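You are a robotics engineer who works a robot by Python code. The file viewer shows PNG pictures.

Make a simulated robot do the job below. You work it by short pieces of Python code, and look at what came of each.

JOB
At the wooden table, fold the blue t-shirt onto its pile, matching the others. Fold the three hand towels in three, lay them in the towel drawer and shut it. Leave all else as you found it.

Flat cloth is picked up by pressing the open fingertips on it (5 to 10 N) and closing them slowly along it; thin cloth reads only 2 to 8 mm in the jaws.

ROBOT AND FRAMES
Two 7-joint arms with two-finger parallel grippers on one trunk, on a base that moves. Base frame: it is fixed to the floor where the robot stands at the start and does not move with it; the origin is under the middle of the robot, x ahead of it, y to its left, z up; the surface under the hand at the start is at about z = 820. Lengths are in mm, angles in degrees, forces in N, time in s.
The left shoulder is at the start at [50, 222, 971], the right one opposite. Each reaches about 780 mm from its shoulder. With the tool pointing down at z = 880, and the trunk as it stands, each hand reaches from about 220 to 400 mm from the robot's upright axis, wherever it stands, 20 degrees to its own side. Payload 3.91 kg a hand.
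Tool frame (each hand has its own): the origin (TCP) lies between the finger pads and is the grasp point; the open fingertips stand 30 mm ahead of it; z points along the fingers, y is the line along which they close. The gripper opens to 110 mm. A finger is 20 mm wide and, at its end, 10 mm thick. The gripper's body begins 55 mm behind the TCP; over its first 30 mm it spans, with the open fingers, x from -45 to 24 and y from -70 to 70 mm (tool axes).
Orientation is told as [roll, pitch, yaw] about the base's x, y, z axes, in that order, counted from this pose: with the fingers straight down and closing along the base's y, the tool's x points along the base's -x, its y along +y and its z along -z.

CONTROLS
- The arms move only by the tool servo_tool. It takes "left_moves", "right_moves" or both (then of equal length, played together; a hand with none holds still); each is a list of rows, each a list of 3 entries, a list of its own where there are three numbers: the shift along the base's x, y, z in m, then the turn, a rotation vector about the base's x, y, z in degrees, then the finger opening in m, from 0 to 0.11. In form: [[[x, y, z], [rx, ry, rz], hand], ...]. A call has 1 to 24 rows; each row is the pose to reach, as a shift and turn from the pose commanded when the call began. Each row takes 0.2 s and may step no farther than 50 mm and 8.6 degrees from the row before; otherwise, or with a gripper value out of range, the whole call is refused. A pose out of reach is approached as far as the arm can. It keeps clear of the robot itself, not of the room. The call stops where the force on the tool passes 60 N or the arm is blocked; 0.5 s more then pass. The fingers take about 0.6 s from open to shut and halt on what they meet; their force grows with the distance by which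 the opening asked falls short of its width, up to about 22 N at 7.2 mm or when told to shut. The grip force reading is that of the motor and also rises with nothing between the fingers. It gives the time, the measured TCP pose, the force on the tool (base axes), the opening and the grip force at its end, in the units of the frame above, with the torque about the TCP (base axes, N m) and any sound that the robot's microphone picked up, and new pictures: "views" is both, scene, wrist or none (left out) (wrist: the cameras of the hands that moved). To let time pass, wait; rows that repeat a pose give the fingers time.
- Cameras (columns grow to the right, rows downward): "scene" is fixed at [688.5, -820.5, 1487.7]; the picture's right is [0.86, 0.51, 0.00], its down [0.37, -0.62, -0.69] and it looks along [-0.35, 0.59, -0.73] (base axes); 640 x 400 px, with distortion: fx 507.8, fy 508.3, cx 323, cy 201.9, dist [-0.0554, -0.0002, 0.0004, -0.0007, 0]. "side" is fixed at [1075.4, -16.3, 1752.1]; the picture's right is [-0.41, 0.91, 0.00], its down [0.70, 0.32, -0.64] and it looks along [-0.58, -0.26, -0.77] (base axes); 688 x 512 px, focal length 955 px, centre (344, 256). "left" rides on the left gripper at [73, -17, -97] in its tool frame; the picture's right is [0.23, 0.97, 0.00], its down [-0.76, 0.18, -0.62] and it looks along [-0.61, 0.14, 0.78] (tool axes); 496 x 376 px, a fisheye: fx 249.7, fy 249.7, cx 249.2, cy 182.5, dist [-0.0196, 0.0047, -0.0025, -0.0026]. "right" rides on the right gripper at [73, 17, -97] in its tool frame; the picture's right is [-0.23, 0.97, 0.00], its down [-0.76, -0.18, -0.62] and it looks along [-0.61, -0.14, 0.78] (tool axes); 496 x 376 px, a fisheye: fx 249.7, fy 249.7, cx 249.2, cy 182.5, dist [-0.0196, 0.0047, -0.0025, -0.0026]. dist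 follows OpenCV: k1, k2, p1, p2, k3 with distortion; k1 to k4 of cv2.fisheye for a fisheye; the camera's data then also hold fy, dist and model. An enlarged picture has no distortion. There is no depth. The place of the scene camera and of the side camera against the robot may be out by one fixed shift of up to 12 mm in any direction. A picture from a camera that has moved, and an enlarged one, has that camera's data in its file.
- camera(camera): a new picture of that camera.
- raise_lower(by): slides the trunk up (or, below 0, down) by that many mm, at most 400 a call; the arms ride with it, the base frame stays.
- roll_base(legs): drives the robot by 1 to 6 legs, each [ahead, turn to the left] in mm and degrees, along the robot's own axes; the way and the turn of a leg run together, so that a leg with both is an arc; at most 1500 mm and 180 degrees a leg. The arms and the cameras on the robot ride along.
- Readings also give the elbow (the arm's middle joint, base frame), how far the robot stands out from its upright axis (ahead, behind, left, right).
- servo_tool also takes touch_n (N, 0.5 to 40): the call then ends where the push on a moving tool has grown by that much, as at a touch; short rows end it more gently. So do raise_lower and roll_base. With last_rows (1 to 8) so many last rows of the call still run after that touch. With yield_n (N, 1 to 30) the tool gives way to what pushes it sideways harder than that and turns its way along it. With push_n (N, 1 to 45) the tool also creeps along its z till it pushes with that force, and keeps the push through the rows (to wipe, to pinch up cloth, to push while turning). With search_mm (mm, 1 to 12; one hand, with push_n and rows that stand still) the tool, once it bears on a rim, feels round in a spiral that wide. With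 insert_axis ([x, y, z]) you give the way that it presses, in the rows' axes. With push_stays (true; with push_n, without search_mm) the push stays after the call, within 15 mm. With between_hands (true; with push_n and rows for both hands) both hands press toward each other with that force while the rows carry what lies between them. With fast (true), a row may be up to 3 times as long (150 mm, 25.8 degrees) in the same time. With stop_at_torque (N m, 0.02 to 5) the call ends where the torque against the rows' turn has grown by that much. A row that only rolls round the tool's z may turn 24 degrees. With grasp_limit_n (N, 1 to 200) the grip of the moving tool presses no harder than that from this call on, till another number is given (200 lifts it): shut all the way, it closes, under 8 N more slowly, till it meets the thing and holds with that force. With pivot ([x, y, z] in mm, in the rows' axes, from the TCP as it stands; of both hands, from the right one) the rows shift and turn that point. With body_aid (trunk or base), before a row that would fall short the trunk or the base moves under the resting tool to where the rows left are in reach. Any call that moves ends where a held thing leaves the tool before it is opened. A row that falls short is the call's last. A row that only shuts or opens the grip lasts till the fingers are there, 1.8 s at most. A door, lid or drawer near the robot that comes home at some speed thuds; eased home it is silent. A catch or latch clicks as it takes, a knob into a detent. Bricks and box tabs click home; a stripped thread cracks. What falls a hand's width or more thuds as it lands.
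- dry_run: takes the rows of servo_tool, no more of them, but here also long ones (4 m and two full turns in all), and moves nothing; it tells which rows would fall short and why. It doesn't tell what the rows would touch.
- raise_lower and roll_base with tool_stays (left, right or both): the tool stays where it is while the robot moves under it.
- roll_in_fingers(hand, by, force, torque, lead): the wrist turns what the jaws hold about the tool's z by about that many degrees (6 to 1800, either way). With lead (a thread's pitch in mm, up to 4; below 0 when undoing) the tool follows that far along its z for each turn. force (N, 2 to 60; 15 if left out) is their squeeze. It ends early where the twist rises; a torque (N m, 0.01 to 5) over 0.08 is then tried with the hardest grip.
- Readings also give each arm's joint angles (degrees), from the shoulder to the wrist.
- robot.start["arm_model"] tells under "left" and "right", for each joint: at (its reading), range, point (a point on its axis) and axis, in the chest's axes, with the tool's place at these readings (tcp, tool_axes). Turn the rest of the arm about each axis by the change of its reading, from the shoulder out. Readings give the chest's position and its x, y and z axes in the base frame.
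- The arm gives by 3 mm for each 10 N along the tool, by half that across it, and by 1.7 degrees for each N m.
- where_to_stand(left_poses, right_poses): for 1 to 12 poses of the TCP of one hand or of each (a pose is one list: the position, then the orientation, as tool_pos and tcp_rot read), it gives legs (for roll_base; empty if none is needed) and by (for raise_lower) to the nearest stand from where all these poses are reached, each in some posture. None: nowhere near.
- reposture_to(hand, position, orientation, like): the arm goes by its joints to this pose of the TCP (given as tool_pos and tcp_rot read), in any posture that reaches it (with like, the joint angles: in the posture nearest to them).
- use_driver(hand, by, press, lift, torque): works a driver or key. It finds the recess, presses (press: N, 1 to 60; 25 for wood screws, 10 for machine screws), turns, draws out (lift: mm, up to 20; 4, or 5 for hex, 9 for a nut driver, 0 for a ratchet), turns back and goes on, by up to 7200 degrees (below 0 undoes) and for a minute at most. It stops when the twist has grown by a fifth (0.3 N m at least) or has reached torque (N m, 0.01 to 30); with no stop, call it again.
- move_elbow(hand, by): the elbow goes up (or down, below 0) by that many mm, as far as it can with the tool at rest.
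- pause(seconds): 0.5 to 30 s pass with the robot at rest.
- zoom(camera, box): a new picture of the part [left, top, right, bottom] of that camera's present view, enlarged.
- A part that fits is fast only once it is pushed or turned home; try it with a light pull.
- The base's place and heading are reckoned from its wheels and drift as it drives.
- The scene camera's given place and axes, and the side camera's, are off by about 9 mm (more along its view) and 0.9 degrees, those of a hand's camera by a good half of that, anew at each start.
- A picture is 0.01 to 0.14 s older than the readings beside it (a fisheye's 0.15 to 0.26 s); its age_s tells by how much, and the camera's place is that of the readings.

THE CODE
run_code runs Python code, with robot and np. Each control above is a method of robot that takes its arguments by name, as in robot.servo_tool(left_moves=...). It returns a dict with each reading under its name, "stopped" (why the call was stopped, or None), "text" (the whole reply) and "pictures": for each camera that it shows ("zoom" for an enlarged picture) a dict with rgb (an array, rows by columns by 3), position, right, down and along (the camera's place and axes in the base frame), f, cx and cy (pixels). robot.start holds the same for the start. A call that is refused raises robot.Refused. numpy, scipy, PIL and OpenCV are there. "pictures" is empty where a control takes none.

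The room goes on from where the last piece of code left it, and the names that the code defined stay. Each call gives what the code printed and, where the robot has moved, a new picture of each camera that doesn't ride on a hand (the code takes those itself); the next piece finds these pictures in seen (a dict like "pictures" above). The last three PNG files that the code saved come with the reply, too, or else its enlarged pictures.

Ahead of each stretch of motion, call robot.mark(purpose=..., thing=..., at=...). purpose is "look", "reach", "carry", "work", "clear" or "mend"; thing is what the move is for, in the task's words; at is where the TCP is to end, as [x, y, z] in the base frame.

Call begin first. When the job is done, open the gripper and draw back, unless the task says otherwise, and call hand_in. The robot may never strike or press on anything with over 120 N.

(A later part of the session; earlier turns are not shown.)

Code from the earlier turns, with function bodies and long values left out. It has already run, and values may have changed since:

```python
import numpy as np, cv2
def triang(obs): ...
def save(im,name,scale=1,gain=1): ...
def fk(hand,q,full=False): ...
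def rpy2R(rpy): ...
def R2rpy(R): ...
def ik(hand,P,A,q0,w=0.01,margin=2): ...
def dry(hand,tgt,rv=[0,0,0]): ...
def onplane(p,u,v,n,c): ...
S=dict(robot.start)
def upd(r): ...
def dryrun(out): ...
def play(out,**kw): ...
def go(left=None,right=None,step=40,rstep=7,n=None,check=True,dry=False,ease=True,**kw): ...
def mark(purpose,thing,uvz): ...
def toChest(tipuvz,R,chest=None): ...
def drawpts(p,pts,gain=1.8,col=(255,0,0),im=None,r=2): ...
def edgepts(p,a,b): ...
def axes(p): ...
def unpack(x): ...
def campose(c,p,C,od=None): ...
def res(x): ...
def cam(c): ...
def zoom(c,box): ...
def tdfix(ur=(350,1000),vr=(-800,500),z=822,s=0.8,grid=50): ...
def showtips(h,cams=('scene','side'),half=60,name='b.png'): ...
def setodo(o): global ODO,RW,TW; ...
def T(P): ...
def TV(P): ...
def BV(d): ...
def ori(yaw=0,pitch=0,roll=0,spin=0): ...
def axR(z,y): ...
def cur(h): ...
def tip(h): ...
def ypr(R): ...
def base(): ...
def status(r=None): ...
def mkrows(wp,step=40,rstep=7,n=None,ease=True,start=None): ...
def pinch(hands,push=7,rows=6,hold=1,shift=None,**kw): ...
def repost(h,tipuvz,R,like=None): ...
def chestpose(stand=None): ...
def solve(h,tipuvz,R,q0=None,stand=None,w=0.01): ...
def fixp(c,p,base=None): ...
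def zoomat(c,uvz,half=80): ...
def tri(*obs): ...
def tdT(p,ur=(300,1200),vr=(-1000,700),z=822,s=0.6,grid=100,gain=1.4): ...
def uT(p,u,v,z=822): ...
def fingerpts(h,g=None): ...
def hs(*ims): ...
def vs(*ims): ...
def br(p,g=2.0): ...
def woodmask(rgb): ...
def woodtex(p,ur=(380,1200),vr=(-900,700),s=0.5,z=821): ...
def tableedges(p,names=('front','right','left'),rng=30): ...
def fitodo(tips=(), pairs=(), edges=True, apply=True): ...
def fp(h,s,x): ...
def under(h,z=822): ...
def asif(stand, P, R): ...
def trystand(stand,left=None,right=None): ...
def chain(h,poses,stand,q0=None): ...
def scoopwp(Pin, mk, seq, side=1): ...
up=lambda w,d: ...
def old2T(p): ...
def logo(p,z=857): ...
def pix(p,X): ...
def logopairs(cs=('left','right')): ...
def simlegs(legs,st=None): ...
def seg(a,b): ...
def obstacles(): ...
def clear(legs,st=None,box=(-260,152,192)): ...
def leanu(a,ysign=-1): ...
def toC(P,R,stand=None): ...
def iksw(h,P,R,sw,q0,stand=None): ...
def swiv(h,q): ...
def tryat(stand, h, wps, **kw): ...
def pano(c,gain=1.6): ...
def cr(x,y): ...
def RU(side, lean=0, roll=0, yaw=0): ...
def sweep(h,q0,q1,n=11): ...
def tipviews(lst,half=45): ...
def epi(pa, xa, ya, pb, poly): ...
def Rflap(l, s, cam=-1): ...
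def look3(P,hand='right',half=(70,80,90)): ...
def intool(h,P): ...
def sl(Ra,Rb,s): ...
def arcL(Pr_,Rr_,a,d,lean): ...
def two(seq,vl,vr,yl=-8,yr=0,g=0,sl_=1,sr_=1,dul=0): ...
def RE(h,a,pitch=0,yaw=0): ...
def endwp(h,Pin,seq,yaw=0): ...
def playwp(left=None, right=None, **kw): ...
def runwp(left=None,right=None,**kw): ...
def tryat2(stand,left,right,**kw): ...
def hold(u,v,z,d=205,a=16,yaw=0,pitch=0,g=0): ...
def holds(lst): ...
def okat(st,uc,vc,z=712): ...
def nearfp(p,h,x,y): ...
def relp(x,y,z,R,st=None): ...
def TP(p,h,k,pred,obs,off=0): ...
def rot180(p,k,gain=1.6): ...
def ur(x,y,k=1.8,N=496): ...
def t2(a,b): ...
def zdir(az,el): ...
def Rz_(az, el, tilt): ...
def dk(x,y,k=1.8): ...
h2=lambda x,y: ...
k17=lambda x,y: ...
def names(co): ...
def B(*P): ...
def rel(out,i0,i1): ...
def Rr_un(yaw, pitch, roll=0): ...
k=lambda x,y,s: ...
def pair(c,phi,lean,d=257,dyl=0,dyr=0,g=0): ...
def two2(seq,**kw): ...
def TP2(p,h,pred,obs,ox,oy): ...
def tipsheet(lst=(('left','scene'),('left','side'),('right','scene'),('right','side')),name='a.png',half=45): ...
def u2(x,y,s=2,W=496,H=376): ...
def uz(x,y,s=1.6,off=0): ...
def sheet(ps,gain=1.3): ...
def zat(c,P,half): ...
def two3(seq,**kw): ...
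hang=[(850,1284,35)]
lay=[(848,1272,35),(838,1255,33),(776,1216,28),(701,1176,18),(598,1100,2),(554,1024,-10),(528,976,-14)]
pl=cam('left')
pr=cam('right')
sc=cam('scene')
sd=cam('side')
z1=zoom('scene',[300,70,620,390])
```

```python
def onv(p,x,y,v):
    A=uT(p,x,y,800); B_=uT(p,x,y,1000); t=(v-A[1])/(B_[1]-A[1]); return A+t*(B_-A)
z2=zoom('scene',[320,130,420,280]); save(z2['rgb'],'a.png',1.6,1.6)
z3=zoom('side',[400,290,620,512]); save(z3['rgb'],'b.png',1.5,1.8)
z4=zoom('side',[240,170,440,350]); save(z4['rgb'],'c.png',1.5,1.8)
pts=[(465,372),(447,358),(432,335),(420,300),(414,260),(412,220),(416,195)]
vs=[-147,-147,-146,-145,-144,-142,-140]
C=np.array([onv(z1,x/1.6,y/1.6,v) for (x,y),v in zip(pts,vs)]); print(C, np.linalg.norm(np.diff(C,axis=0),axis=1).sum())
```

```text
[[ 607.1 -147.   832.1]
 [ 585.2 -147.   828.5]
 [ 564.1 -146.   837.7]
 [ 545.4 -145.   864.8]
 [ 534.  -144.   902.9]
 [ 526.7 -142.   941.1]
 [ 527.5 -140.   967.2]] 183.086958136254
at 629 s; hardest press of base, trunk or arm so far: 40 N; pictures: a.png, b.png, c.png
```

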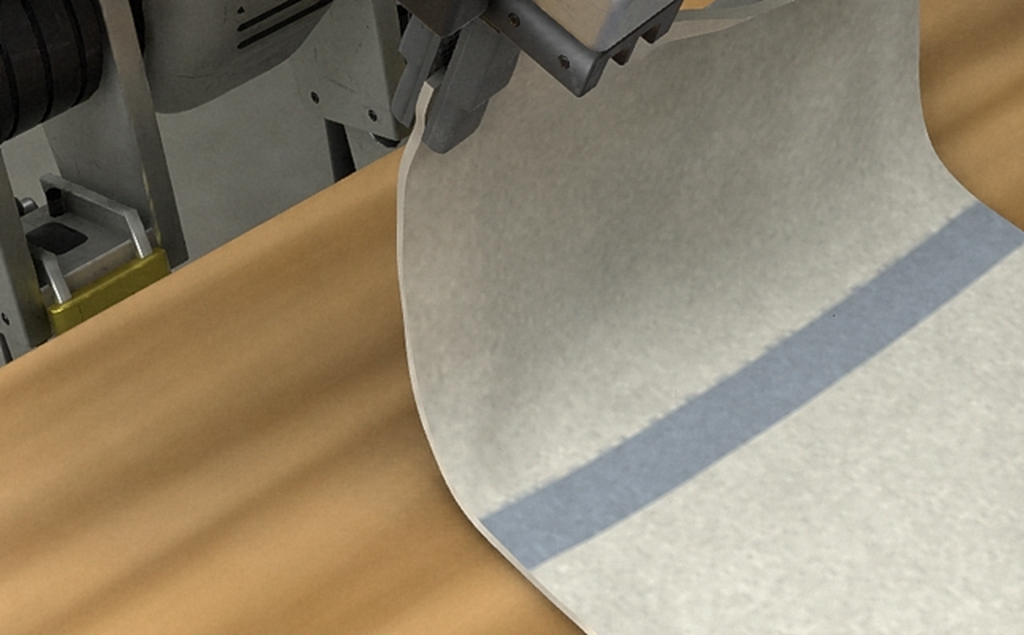

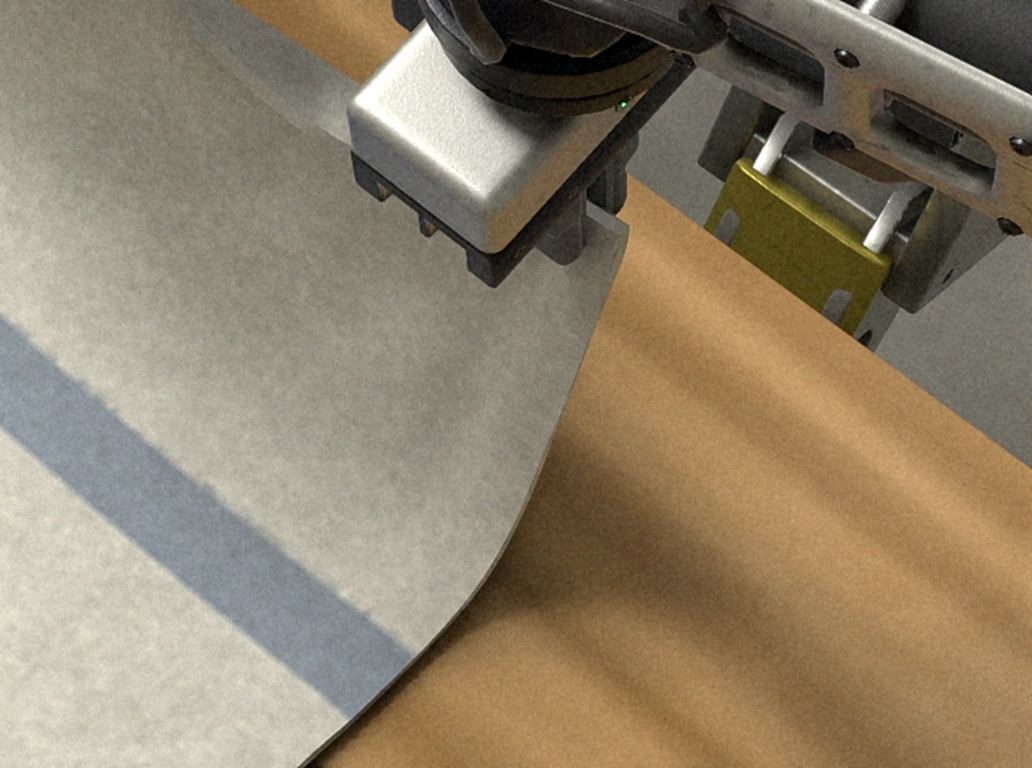

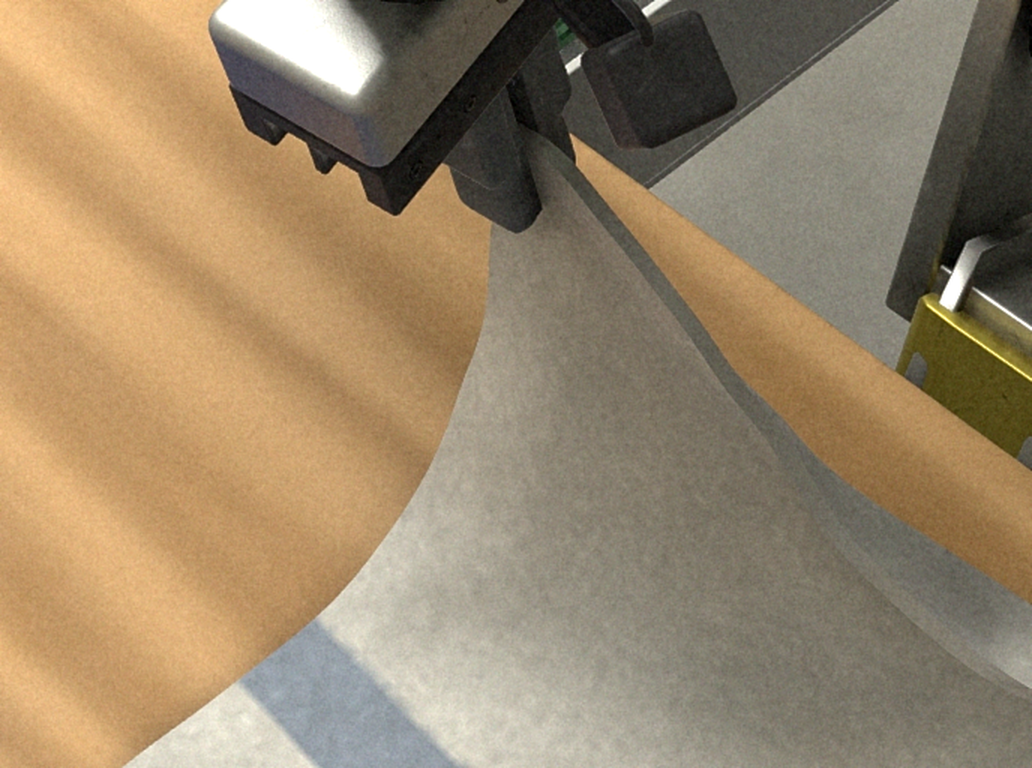

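```python
fold=[(538,957,-16),(570,940,-17),(611,914,-19),(643,876,-20),(657,841,-18)]
W=two3(fold)
for i,l in enumerate([-16,-18,-21,-25,-27]):
    W['right'][i]=(W['right'][i][0],RU(-1,l,0,8),0)
q=None
for w in W['right']:
    o=solve('right',w[0],w[1],q0=q); q=o[0]; print(o)
go(**W,step=25,dry=True)
```

```text
(array([ 90.2,  39.9, -96.9, 124.2, 101.9, -87.9, 166.6]), np.float64(0.0), np.float64(0.0), array([ 556.7, -403.7, 1198.3]))
(array([ 88.1,  37.8, -98. , 114.9, 101.8, -88.5, 159.5]), np.float64(0.0), np.float64(0.0), array([ 562.7, -394.5, 1189.2]))
(array([ 85.1,  33.5, -99.1, 101.2, 102.1, -89.6, 150. ]), np.float64(0.0), np.float64(0.0), array([ 573. , -375.4, 1174.9]))
(array([  80.8,   27.6, -100.4,   85.7,  102.5,  -90.5,  140.4]), np.float64(0.0), np.float64(0.0), array([ 583.2, -348. , 1152.9]))
(array([  77.1,   23.4, -101.6,   75.5,  101.9,  -89.9,  134.5]), np.float64(0.0), np.float64(0.0), array([ 587. , -327.5, 1133.1]))
9 rows: every row is in reach
at 629 s; hardest press of base, trunk or arm so far: 40 N; pictures: scene, side
```

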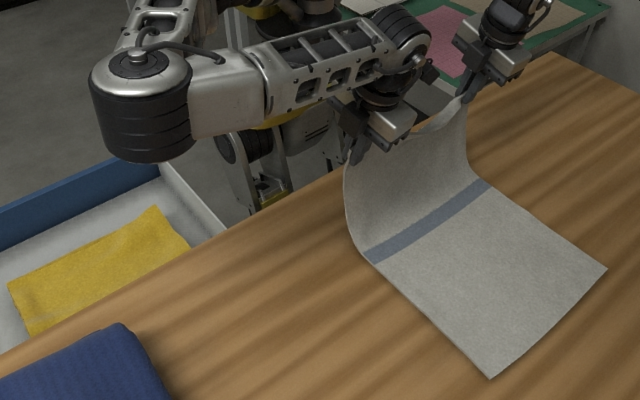

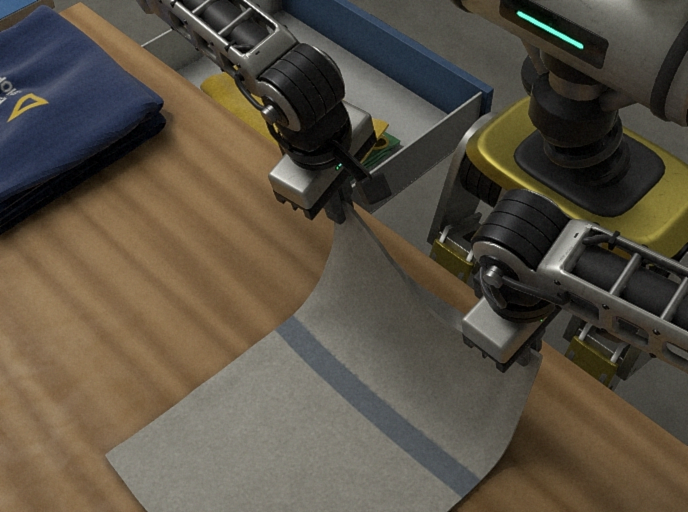

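```python
for i,vv in enumerate([-129,-130,-131,-132,-133]):
    p_,R_,g_=W['right'][i]; W['right'][i]=((p_[0],vv,p_[2]),R_,0)
mark('work','white hand towel',(657,-133,841))
r=go(**W,step=25)
status()
z1=zoom('scene',[300,120,620,400]); save(z1['rgb'],'a.png',1.6,1.5)
pl=cam('left'); pr=cam('right')
save(np.hstack([pl['rgb'],pr['rgb']]),'b.png',1.6,1.3)
```

```text
left tip [657.5 127.3 840.5] ypr [-90.4  -0.1 -18. ] F [-1.8  0.2 -0.8] open 6.2 gf 1.8 q [  78   30 -102   86   96  -82  -36] elb [ 562.  346. 1143.]
right tip [ 656.7 -133.5  840.8] ypr [-82.1  -0.2 -27. ] F [-1.2 -1.3  1.2] open 4.3 gf 4.0 q [  77   24 -102   76  102  -90  134] elb [ 586. -332. 1134.]
t 631.1 base [257.7 -16.    1. ] chest z 1200.0
at 631 s; hardest press of base, trunk or arm so far: 40 N; pictures: scene, side, a.png, b.png
```

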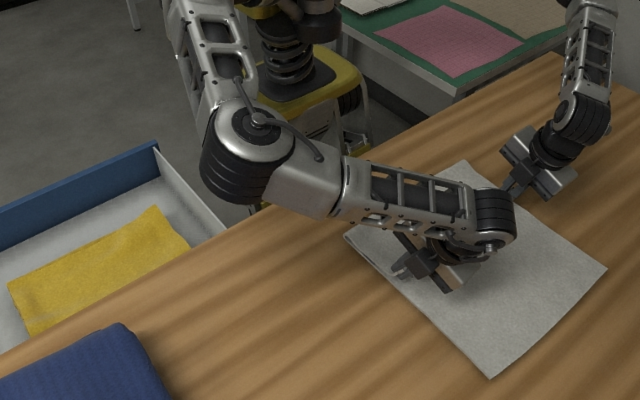

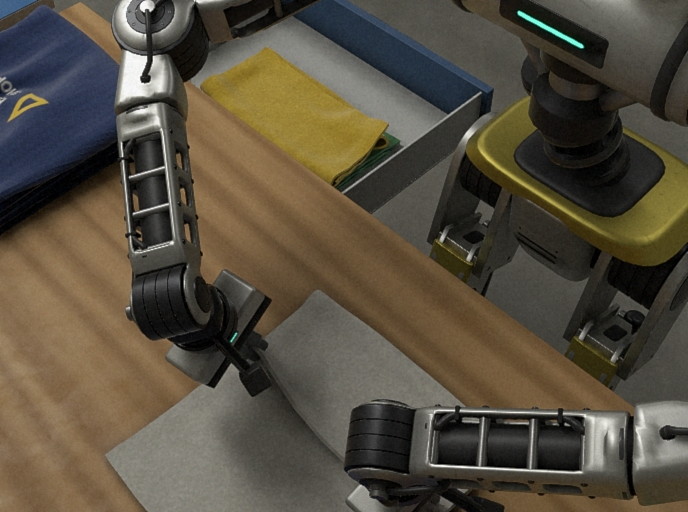

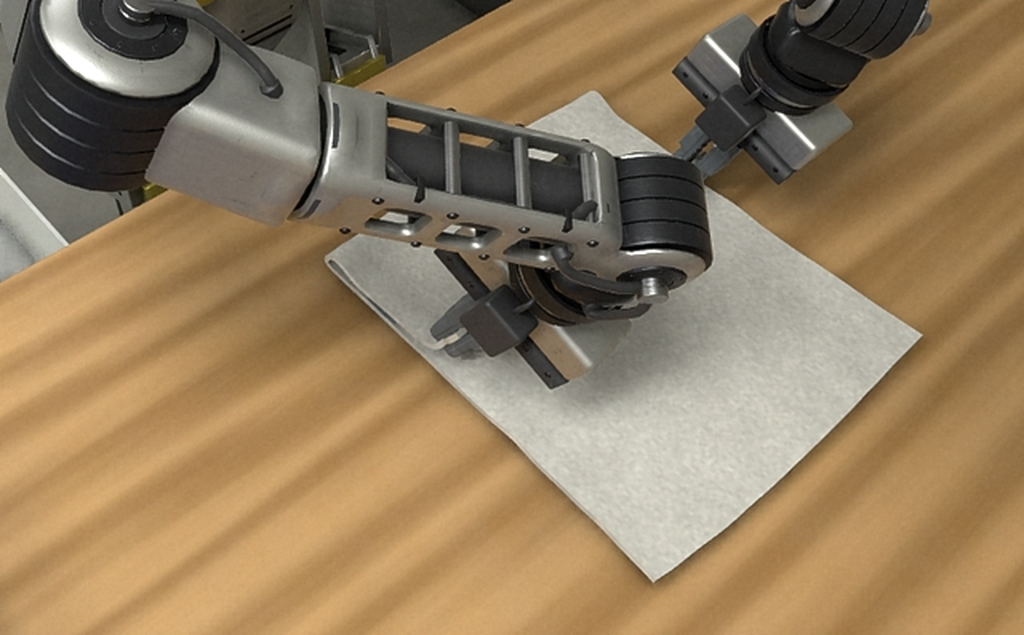

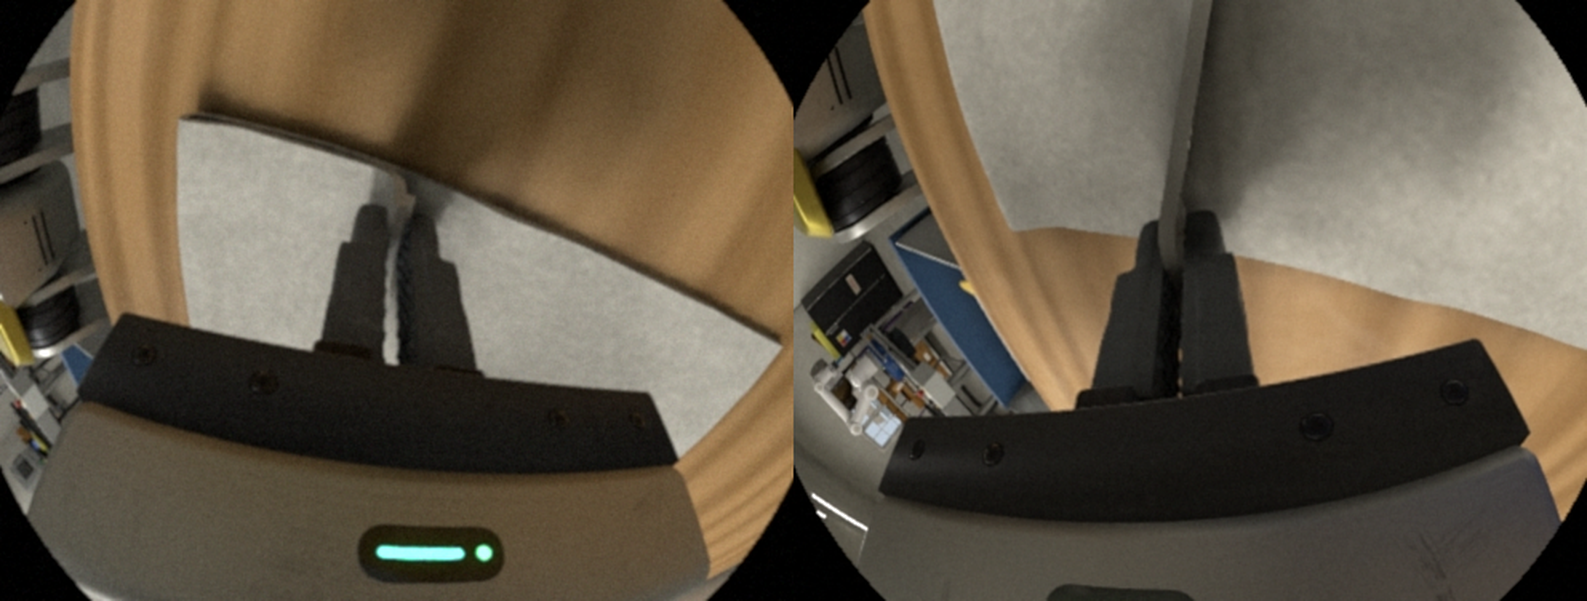

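```python
sd=cam('side')
print('crease R',uT(z1,326/1.6,260/1.6,830),uT(sd,318,290,830),'L',uT(z1,594/1.6,91/1.6,830),uT(pl,180/1.6,119/1.6,830))
print('far',uT(z1,653/1.6,582/1.6,823),uT(z1,922/1.6,335/1.6,823))
```

```text
crease R [ 542.8 -148.7  830. ] [ 541.2 -149.9  830. ] L [540.3 158.6 830. ] [538.9 144.9 830. ]
far [ 853.9 -151.6  823. ] [856.7 149.2 823. ]
at 631 s; hardest press of base, trunk or arm so far: 40 N; pictures: none, as the robot has not moved
```

```python
Lw=[((u,127,z),RU(-1,l,0,0),g) for u,z,l,g in [(663,840,-17,18),(670,840,-15,32),(675,843,-13,42),(679,856,-11,42),(686,880,-9,42)]]
Rw=[((u,-133,z),RU(-1,l,0,8),g) for u,z,l,g in [(663,841,-27,18),(671,842,-26,32),(678,846,-23,42),(684,860,-19,42),(692,884,-14,42)]]
mark('clear','white hand towel',(692,-133,884))
r=runwp(left=Lw,right=Rw)
status()
z1=zoom('scene',[300,120,620,400]); save(z1['rgb'],'a.png',1.6,1.5)
pl=cam('left'); pr=cam('right')
save(np.hstack([pl['rgb'],pr['rgb']]),'b.png',1.6,1.3)
```

```text
left tip [686.1 127.2 880.2] ypr [-89.6   0.3  -8.9] F [ 0.1 -0.5 -1.1] open 42.5 gf 0.2 q [  84   32 -100   91   92  -81  -32] elb [ 561.  356. 1167.]
right tip [ 692.9 -132.6  884.4] ypr [-81.6   0.  -13.9] F [-1.8 -1.2 -0.1] open 42.1 gf 0.1 q [  84   29 -101   85   97  -85  139] elb [ 583. -354. 1170.]
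t 632.6 base [257.7 -16.    1. ] chest z 1199.7
at 633 s; hardest press of base, trunk or arm so far: 40 N; pictures: scene, side, a.png, b.png
```

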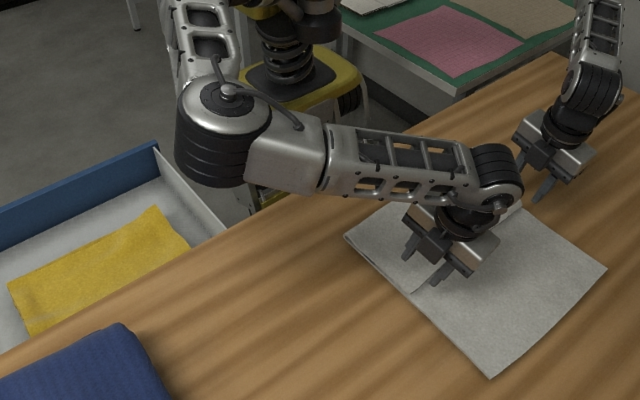

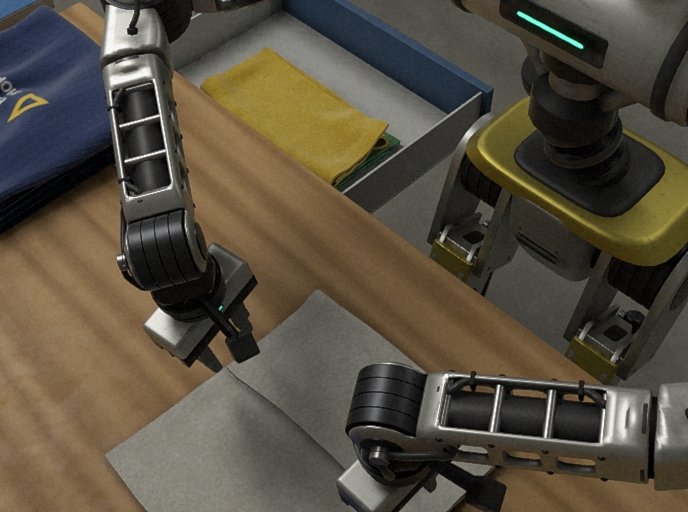

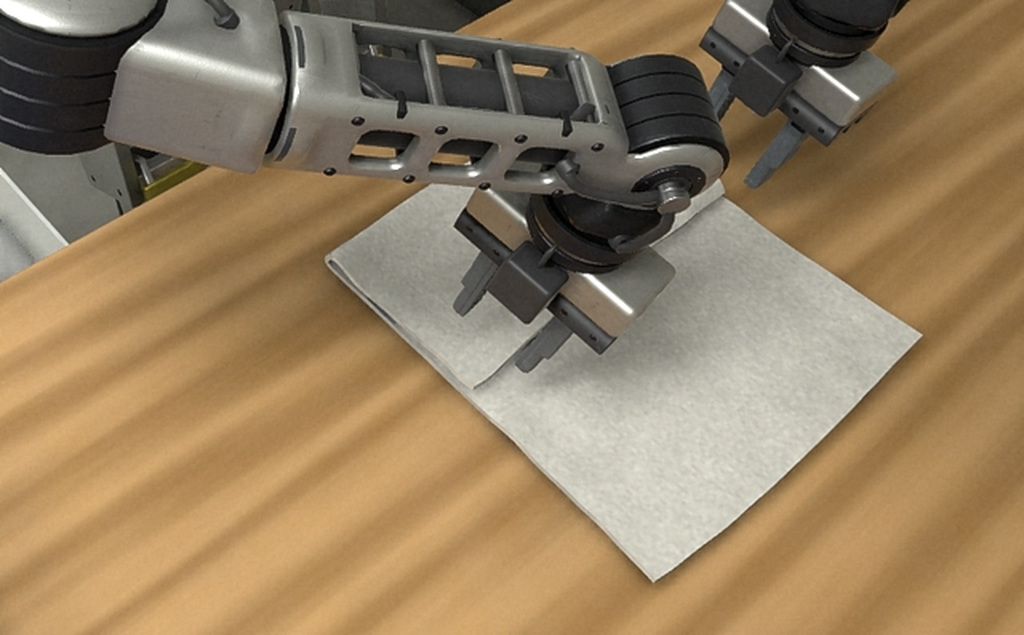

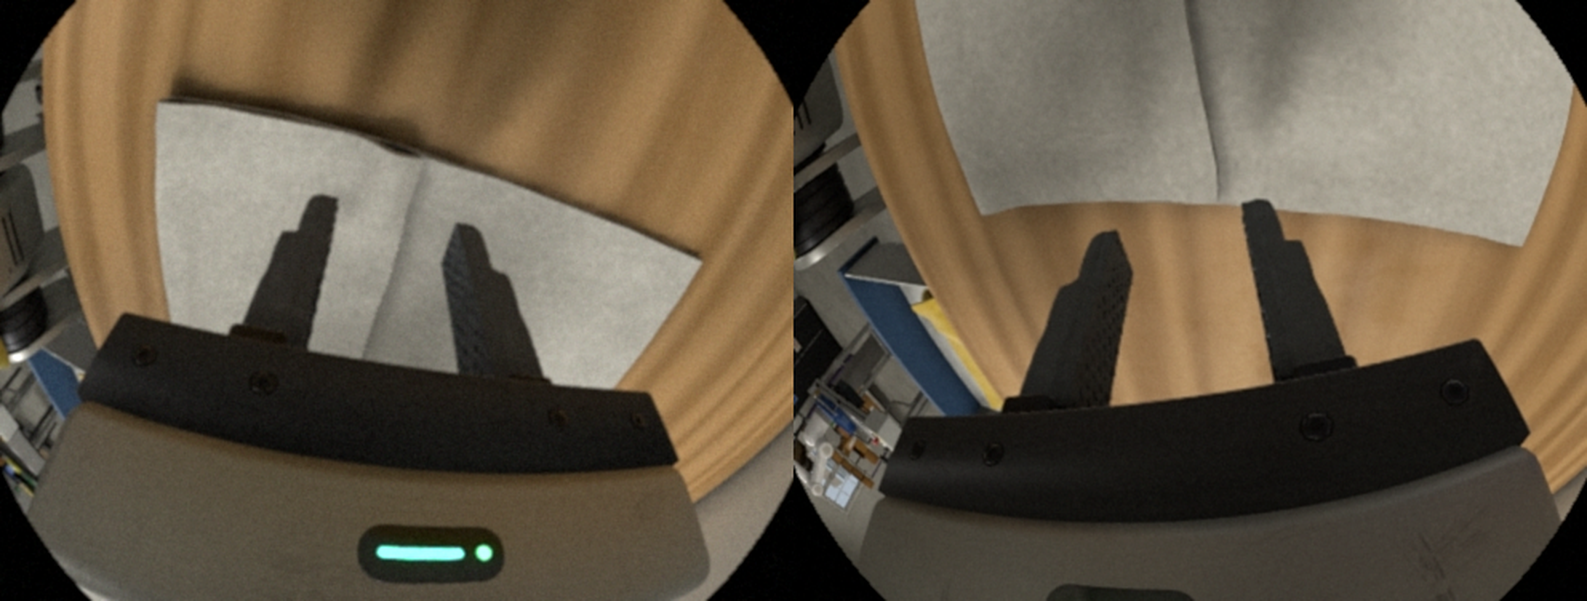

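```python
print('edge',uT(pl,426/1.6,160/1.6,828),uT(pr,(1219-793.6)/1.6,200/1.6,828))
print('far',uT(pl,701/1.6,261/1.6,823),uT(pr,(1523-793.6)/1.6,246/1.6,823))
print('crease',uT(pl,158/1.6,102/1.6,830),uT(pr,(983-793.6)/1.6,214/1.6,830))
app=dict(left=[((760,129,890),RU(-1,-5,0,0),40),((830,130,872),RU(-1,-3,0,0),40),((844,130,845),RU(-1,-4.6,0,0),40),((844,130,822),RU(-1,-4.6,0,0),40)],
         right=[((760,-132,890),RU(-1,-7,0,5),40),((828,-132,872),RU(-1,-3,0,1),40),((841,-132,845),RU(-1,-4.6,0,0),40),((841,-132,822),RU(-1,-4.6,0,0),40)])
for h in app:
    q=None
    for w in app[h]:
        o=solve(h,w[0],w[1],q0=q); q=o[0]
    print(h,o)
go(**app,dry=True)
```

```text
edge [690.8 142.1 828. ] [ 693.6 -147.4  828. ]
far [866.4 144.7 823. ] [ 863.3 -158.7  823. ]
crease [537.8 144.4 830. ] [ 541.7 -154.8  830. ]
left (array([ 74.9,  -3.1, -97. ,  12.3,  93.9, -78.4, -75.5]), np.float64(0.0), np.float64(0.0), array([ 588.7,  181.3, 1120. ]))
right (array([ 76.1,   4.7, -99.3,  28.1,  94.6, -77.1, 114.8]), np.float64(0.0), np.float64(0.0), array([ 601.1, -231.8, 1125.1]))
7 rows: every row is in reach
at 633 s; hardest press of base, trunk or arm so far: 40 N; pictures: scene, side
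```

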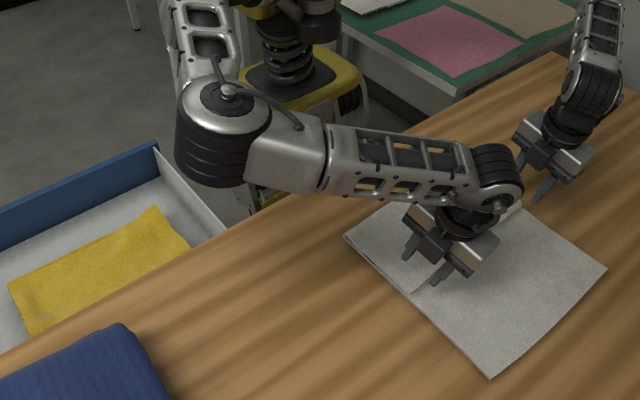

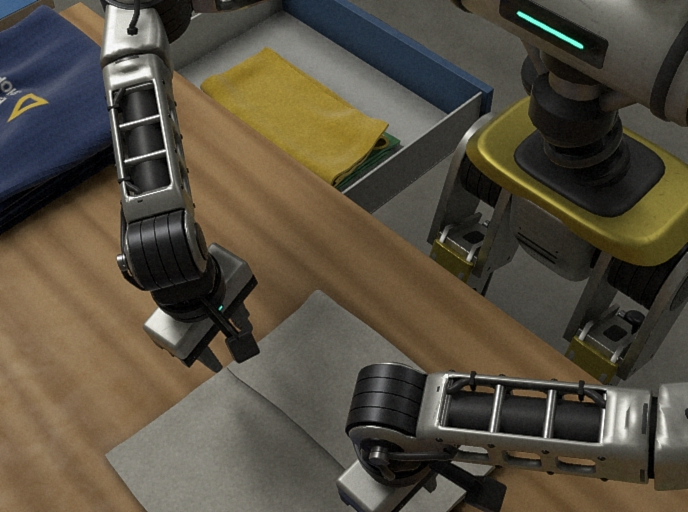

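```python
mark('reach','white hand towel',(842,-133,850))
upd(robot.roll_base(legs=[[24,0]])); print(S['stopped']); status()
app=dict(left=[((775,129,888),RU(-1,-6,0,0),40),((832,129,872),RU(-1,-4.6,0,0),40),((846,129,848),RU(-1,-4.6,0,0),40)],
         right=[((775,-133,888),RU(-1,-8,0,5),40),((829,-134,872),RU(-1,-4.6,0,1),40),((843,-134,848),RU(-1,-4.6,0,0),40)])
r=go(**app,step=30)
status()
pl=cam('left'); pr=cam('right')
save(np.hstack([pl['rgb'],pr['rgb']]),'b.png',2,1.3)
```

```text
None
left tip [708.3 127.5 880.4] ypr [-89.7   0.3  -9. ] F [-0.5 -0.5 -0.9] open 42.5 gf 0.0 q [  84   32 -100   91   92  -81  -32] elb [ 584.  358. 1167.]
right tip [ 714.9 -132.2  884.3] ypr [-81.6   0.1 -14. ] F [-2.  -0.5  0.6] open 42.1 gf 0.0 q [  84   29 -101   85   97  -85  139] elb [ 606. -353. 1169.]
t 633.8 base [280.7  -9.    1.3] chest z 1199.8
left tip [846.  128.7 847.9] ypr [-90.   -0.3  -4.8] F [-1.9  0.3 -0.6] open 39.4 gf 0.1 q [ 78  11 -96  42  91 -80 -60] elb [ 614.  255. 1137.]
right tip [ 842.8 -134.4  847.3] ypr [-89.7   0.1  -4.7] F [-2.5 -0.5  0.6] open 39.4 gf 0.1 q [ 79  14 -98  48  92 -79 125] elb [ 624. -281. 1141.]
t 635.7 base [280.8  -8.9   1.3] chest z 1199.8
at 636 s; hardest press of base, trunk or arm so far: 40 N; pictures: scene, side, b.png
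```

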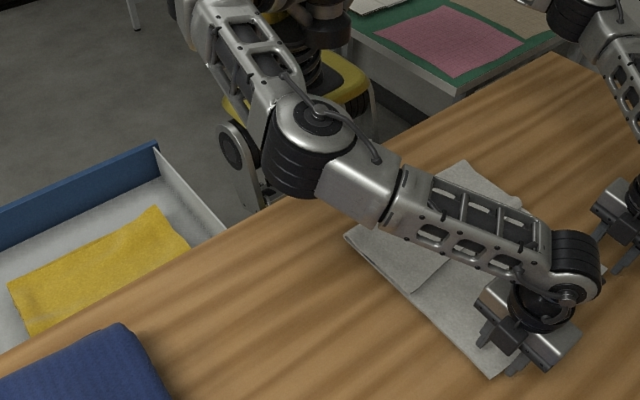

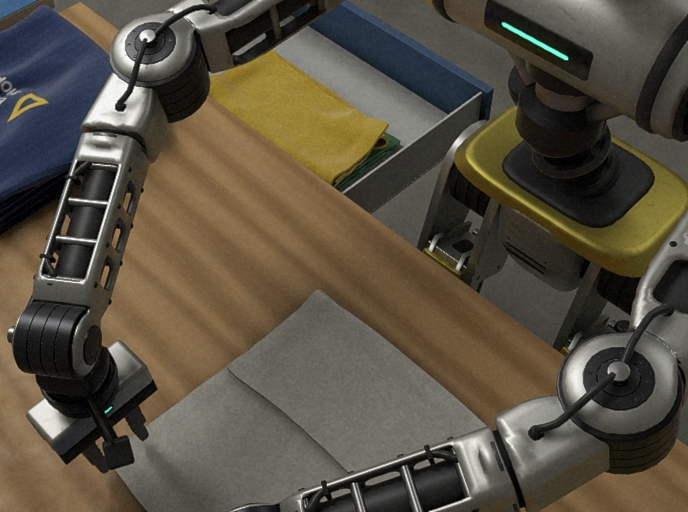

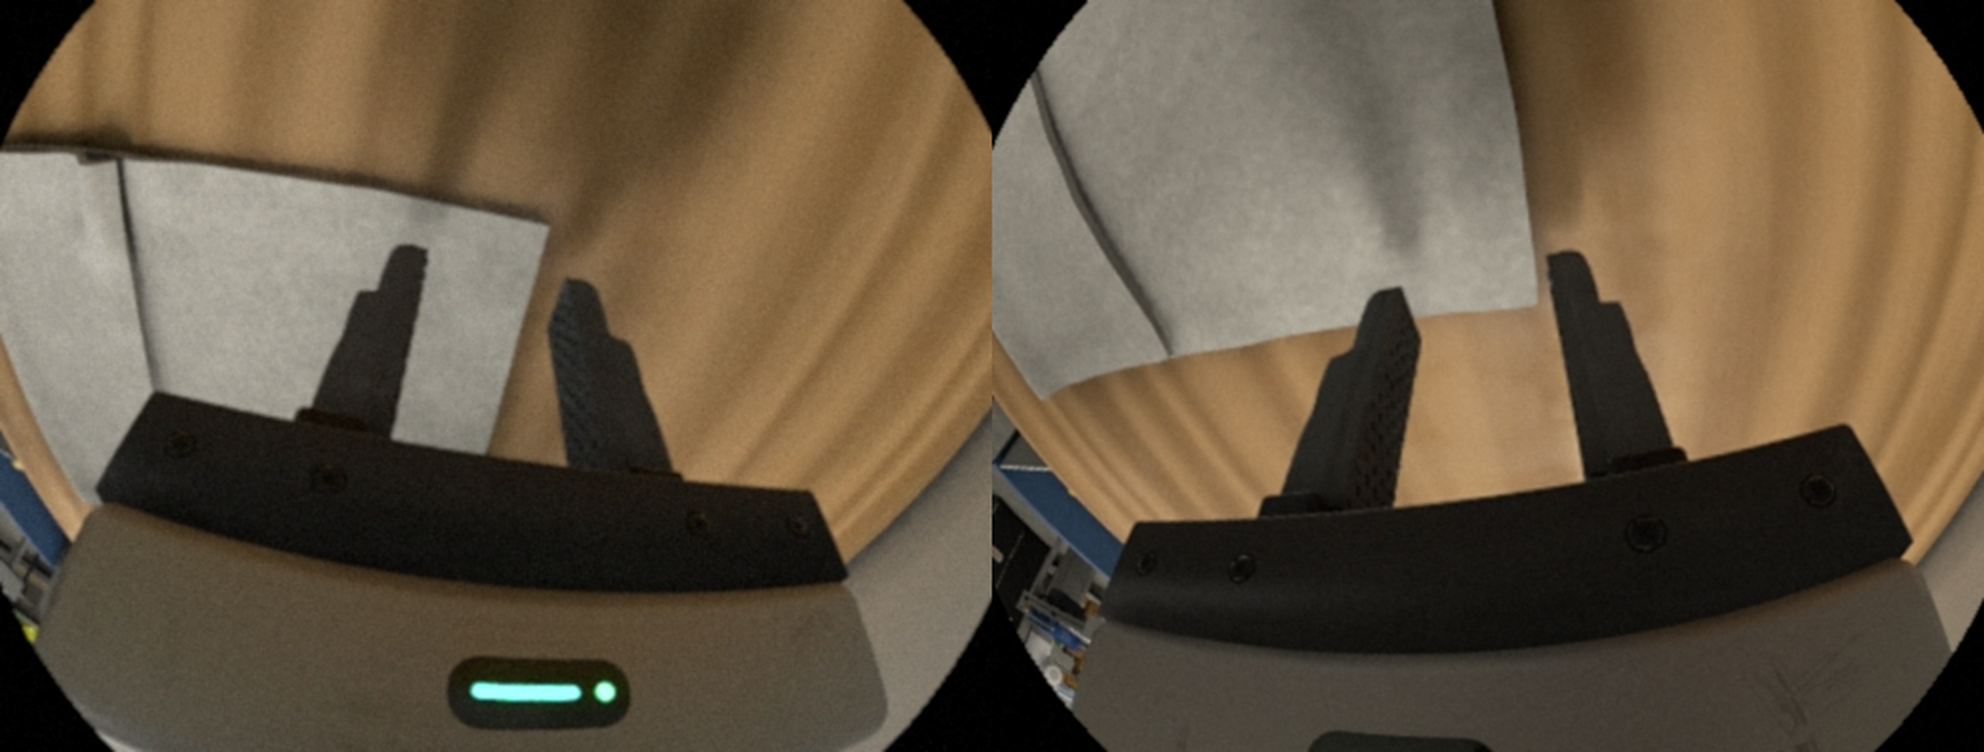

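```python
print('L',uT(pl,*h2(549,226),823.5),uT(pl,*h2(440,203),823.5),uT(pl,*h2(525,320),823.5))
print('R',uT(pr,*h2(1537-992,303),823.5),uT(pr,*h2(1420-992,315),823.5),uT(pr,*h2(1531-992,200),823.5))
print('flap edge',uT(pl,*h2(120,160),828),uT(pr,*h2(1167-992,355),828))
```

```text
L [859.8 144.8 823.5] [823.1 143.5 823.5] [861.7 106.9 823.5]
R [ 854.9 -153.7  823.5] [ 814.1 -151.3  823.5] [ 859.8 -117.3  823.5]
flap edge [689.4 143.5 828. ] [ 692.5 -144.2  828. ]
at 636 s; hardest press of base, trunk or arm so far: 40 N; pictures: none, as the robot has not moved
```

```python
mark('reach','white hand towel',(844,-134,822))
r=go(left=[((847.5,126,822),RU(-1,-4.6,0,0),40)],right=[((844,-134,822),RU(-1,-4.6,0,0),40)],step=9)
status()
sh=(-18,0,1)
r=pinch(['left','right'],push=6,rows=6,shift={'left':sh,'right':sh})
status()
pl=cam('left'); pr=cam('right')
save(np.hstack([pl['rgb'],pr['rgb']]),'b.png',2,1.3)
```

```text
left tip [847.6 126.4 822.9] ypr [-90.    0.2  -4.5] F [-1.8 -0.9  0.7] open 39.4 gf 0.1 q [ 76   8 -96  37  90 -78 -62] elb [ 612.  240. 1123.]
right tip [ 844.4 -134.1  822.8] ypr [-90.2   0.1  -4.7] F [-2.2  0.   3.1] open 39.4 gf 0.4 q [  77   12 -100   43   94  -76  123] elb [ 623. -269. 1131.]
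t 636.9 base [280.8  -8.9   1.3] chest z 1199.1
left tip [831.4 126.  823.1] ypr [-90.    0.3  -4.2] F [ 1.5 -1.2  5.8] open 6.2 gf 2.6 q [ 76  13 -96  47  88 -77 -56] elb [ 610.  265. 1124.]
right tip [ 827.6 -133.2  823.1] ypr [-90.1   0.2  -4.2] F [0.5 0.1 5.7] open 4.7 gf 21.0 q [  78   16 -101   53   92  -75  128] elb [ 620. -291. 1134.]
t 638.7 base [280.8  -8.9   1.3] chest z 1199.0
at 639 s; hardest press of base, trunk or arm so far: 40 N; pictures: scene, side, b.png
```

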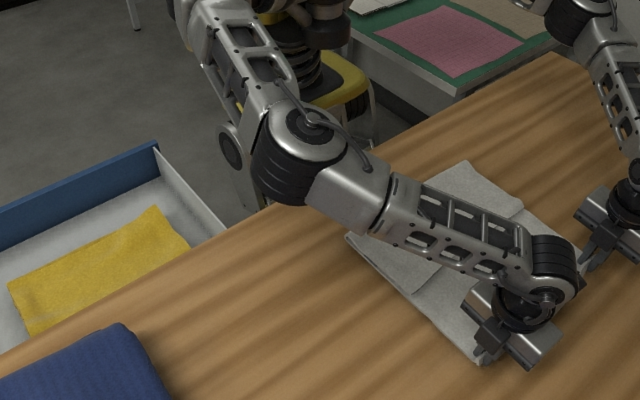

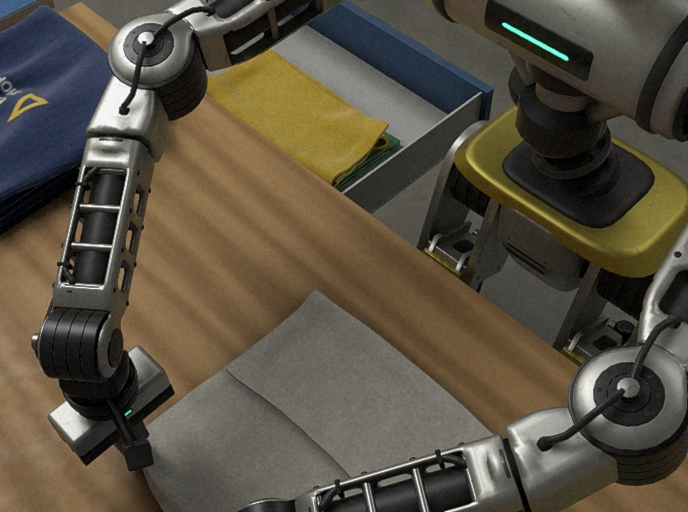

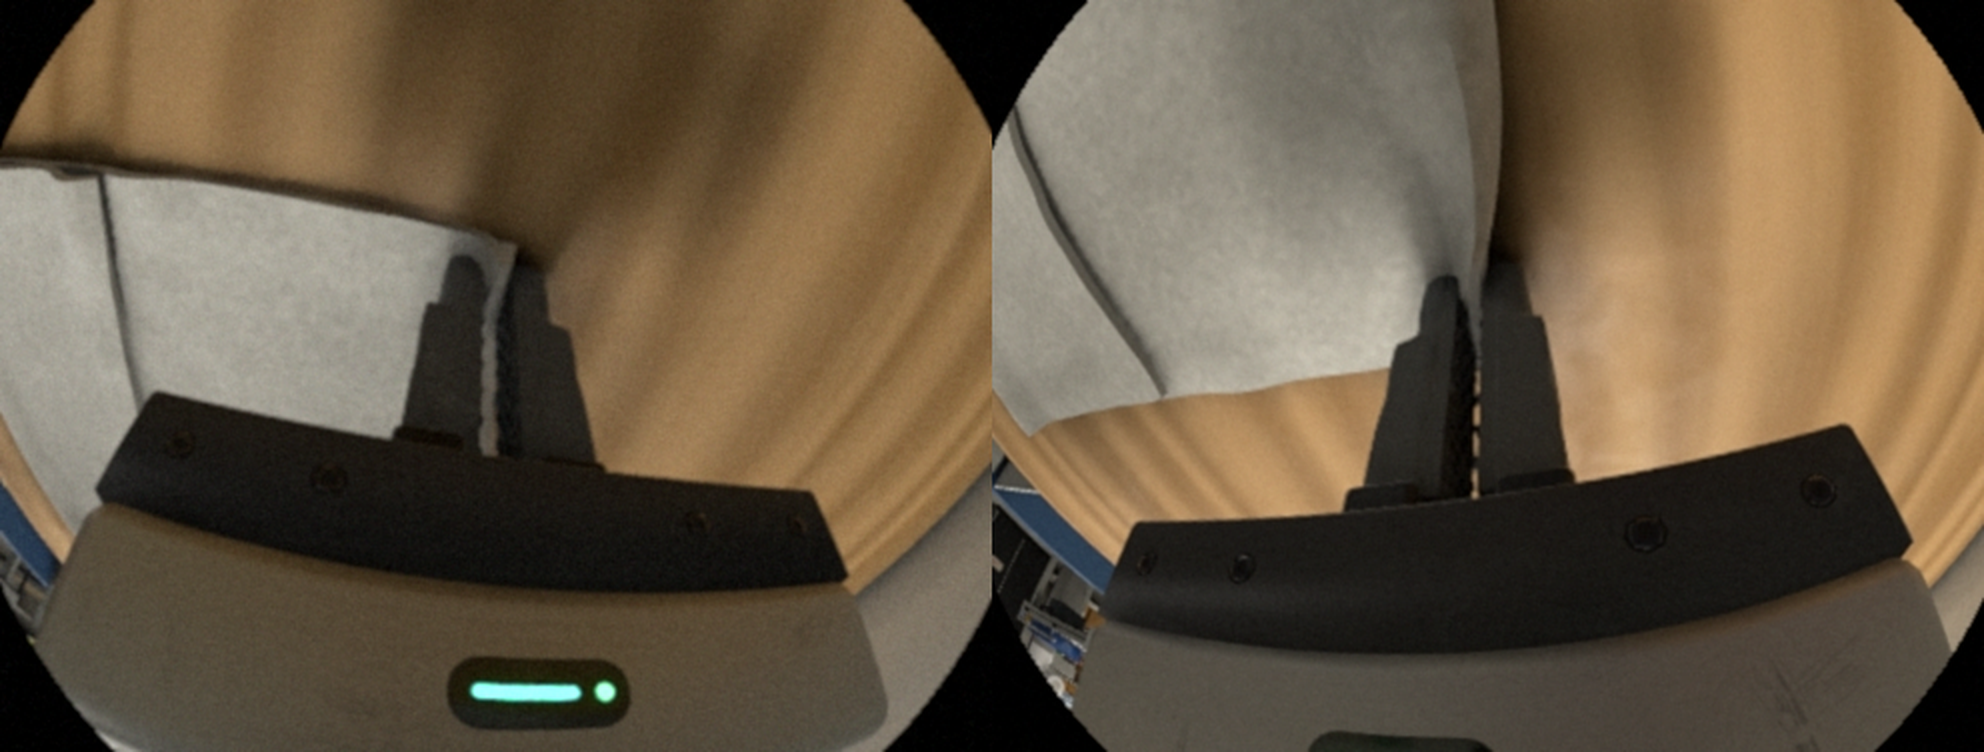

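```python
f2=[(824,850,-4),(788,899,0),(730,932,5),(666,924,10),(616,888,14),(587,848,16)]
W=two(f2,126.5,-133,yl=0,yr=0,sl_=-1,sr_=-1)
for i,y_ in enumerate([0,1,2,3,4,4]):
    p_,R_,g_=W['right'][i]; W['right'][i]=(p_,RU(-1,f2[i][2],0,y_),0)
mark('work','white hand towel',(587,-133,848))
r=go(**W,step=25)
status()
z1=zoom('scene',[300,120,620,400]); save(z1['rgb'],'a.png',1.6,1.5)
pl=cam('left'); pr=cam('right')
save(np.hstack([pl['rgb'],pr['rgb']]),'b.png',2,1.3)
```

```text
left tip [586.3 126.7 844.5] ypr [-89.8  -0.1  15.7] F [-1.5 -1.4  0.2] open 5.9 gf 3.1 q [  73   43 -110  135   43  -80    9] elb [ 539.  407. 1127.]
right tip [ 585.4 -133.3  845.4] ypr [-86.3  -0.3  15.6] F [-2.1 -0.6 -0.1] open 4.3 gf 21.2 q [ 44  44 -80 136  35 -95 172] elb [ 498. -423. 1037.]
t 642.9 base [280.8  -8.9   1.3] chest z 1199.7
at 643 s; hardest press of base, trunk or arm so far: 40 N; pictures: scene, side, a.png, b.png
```

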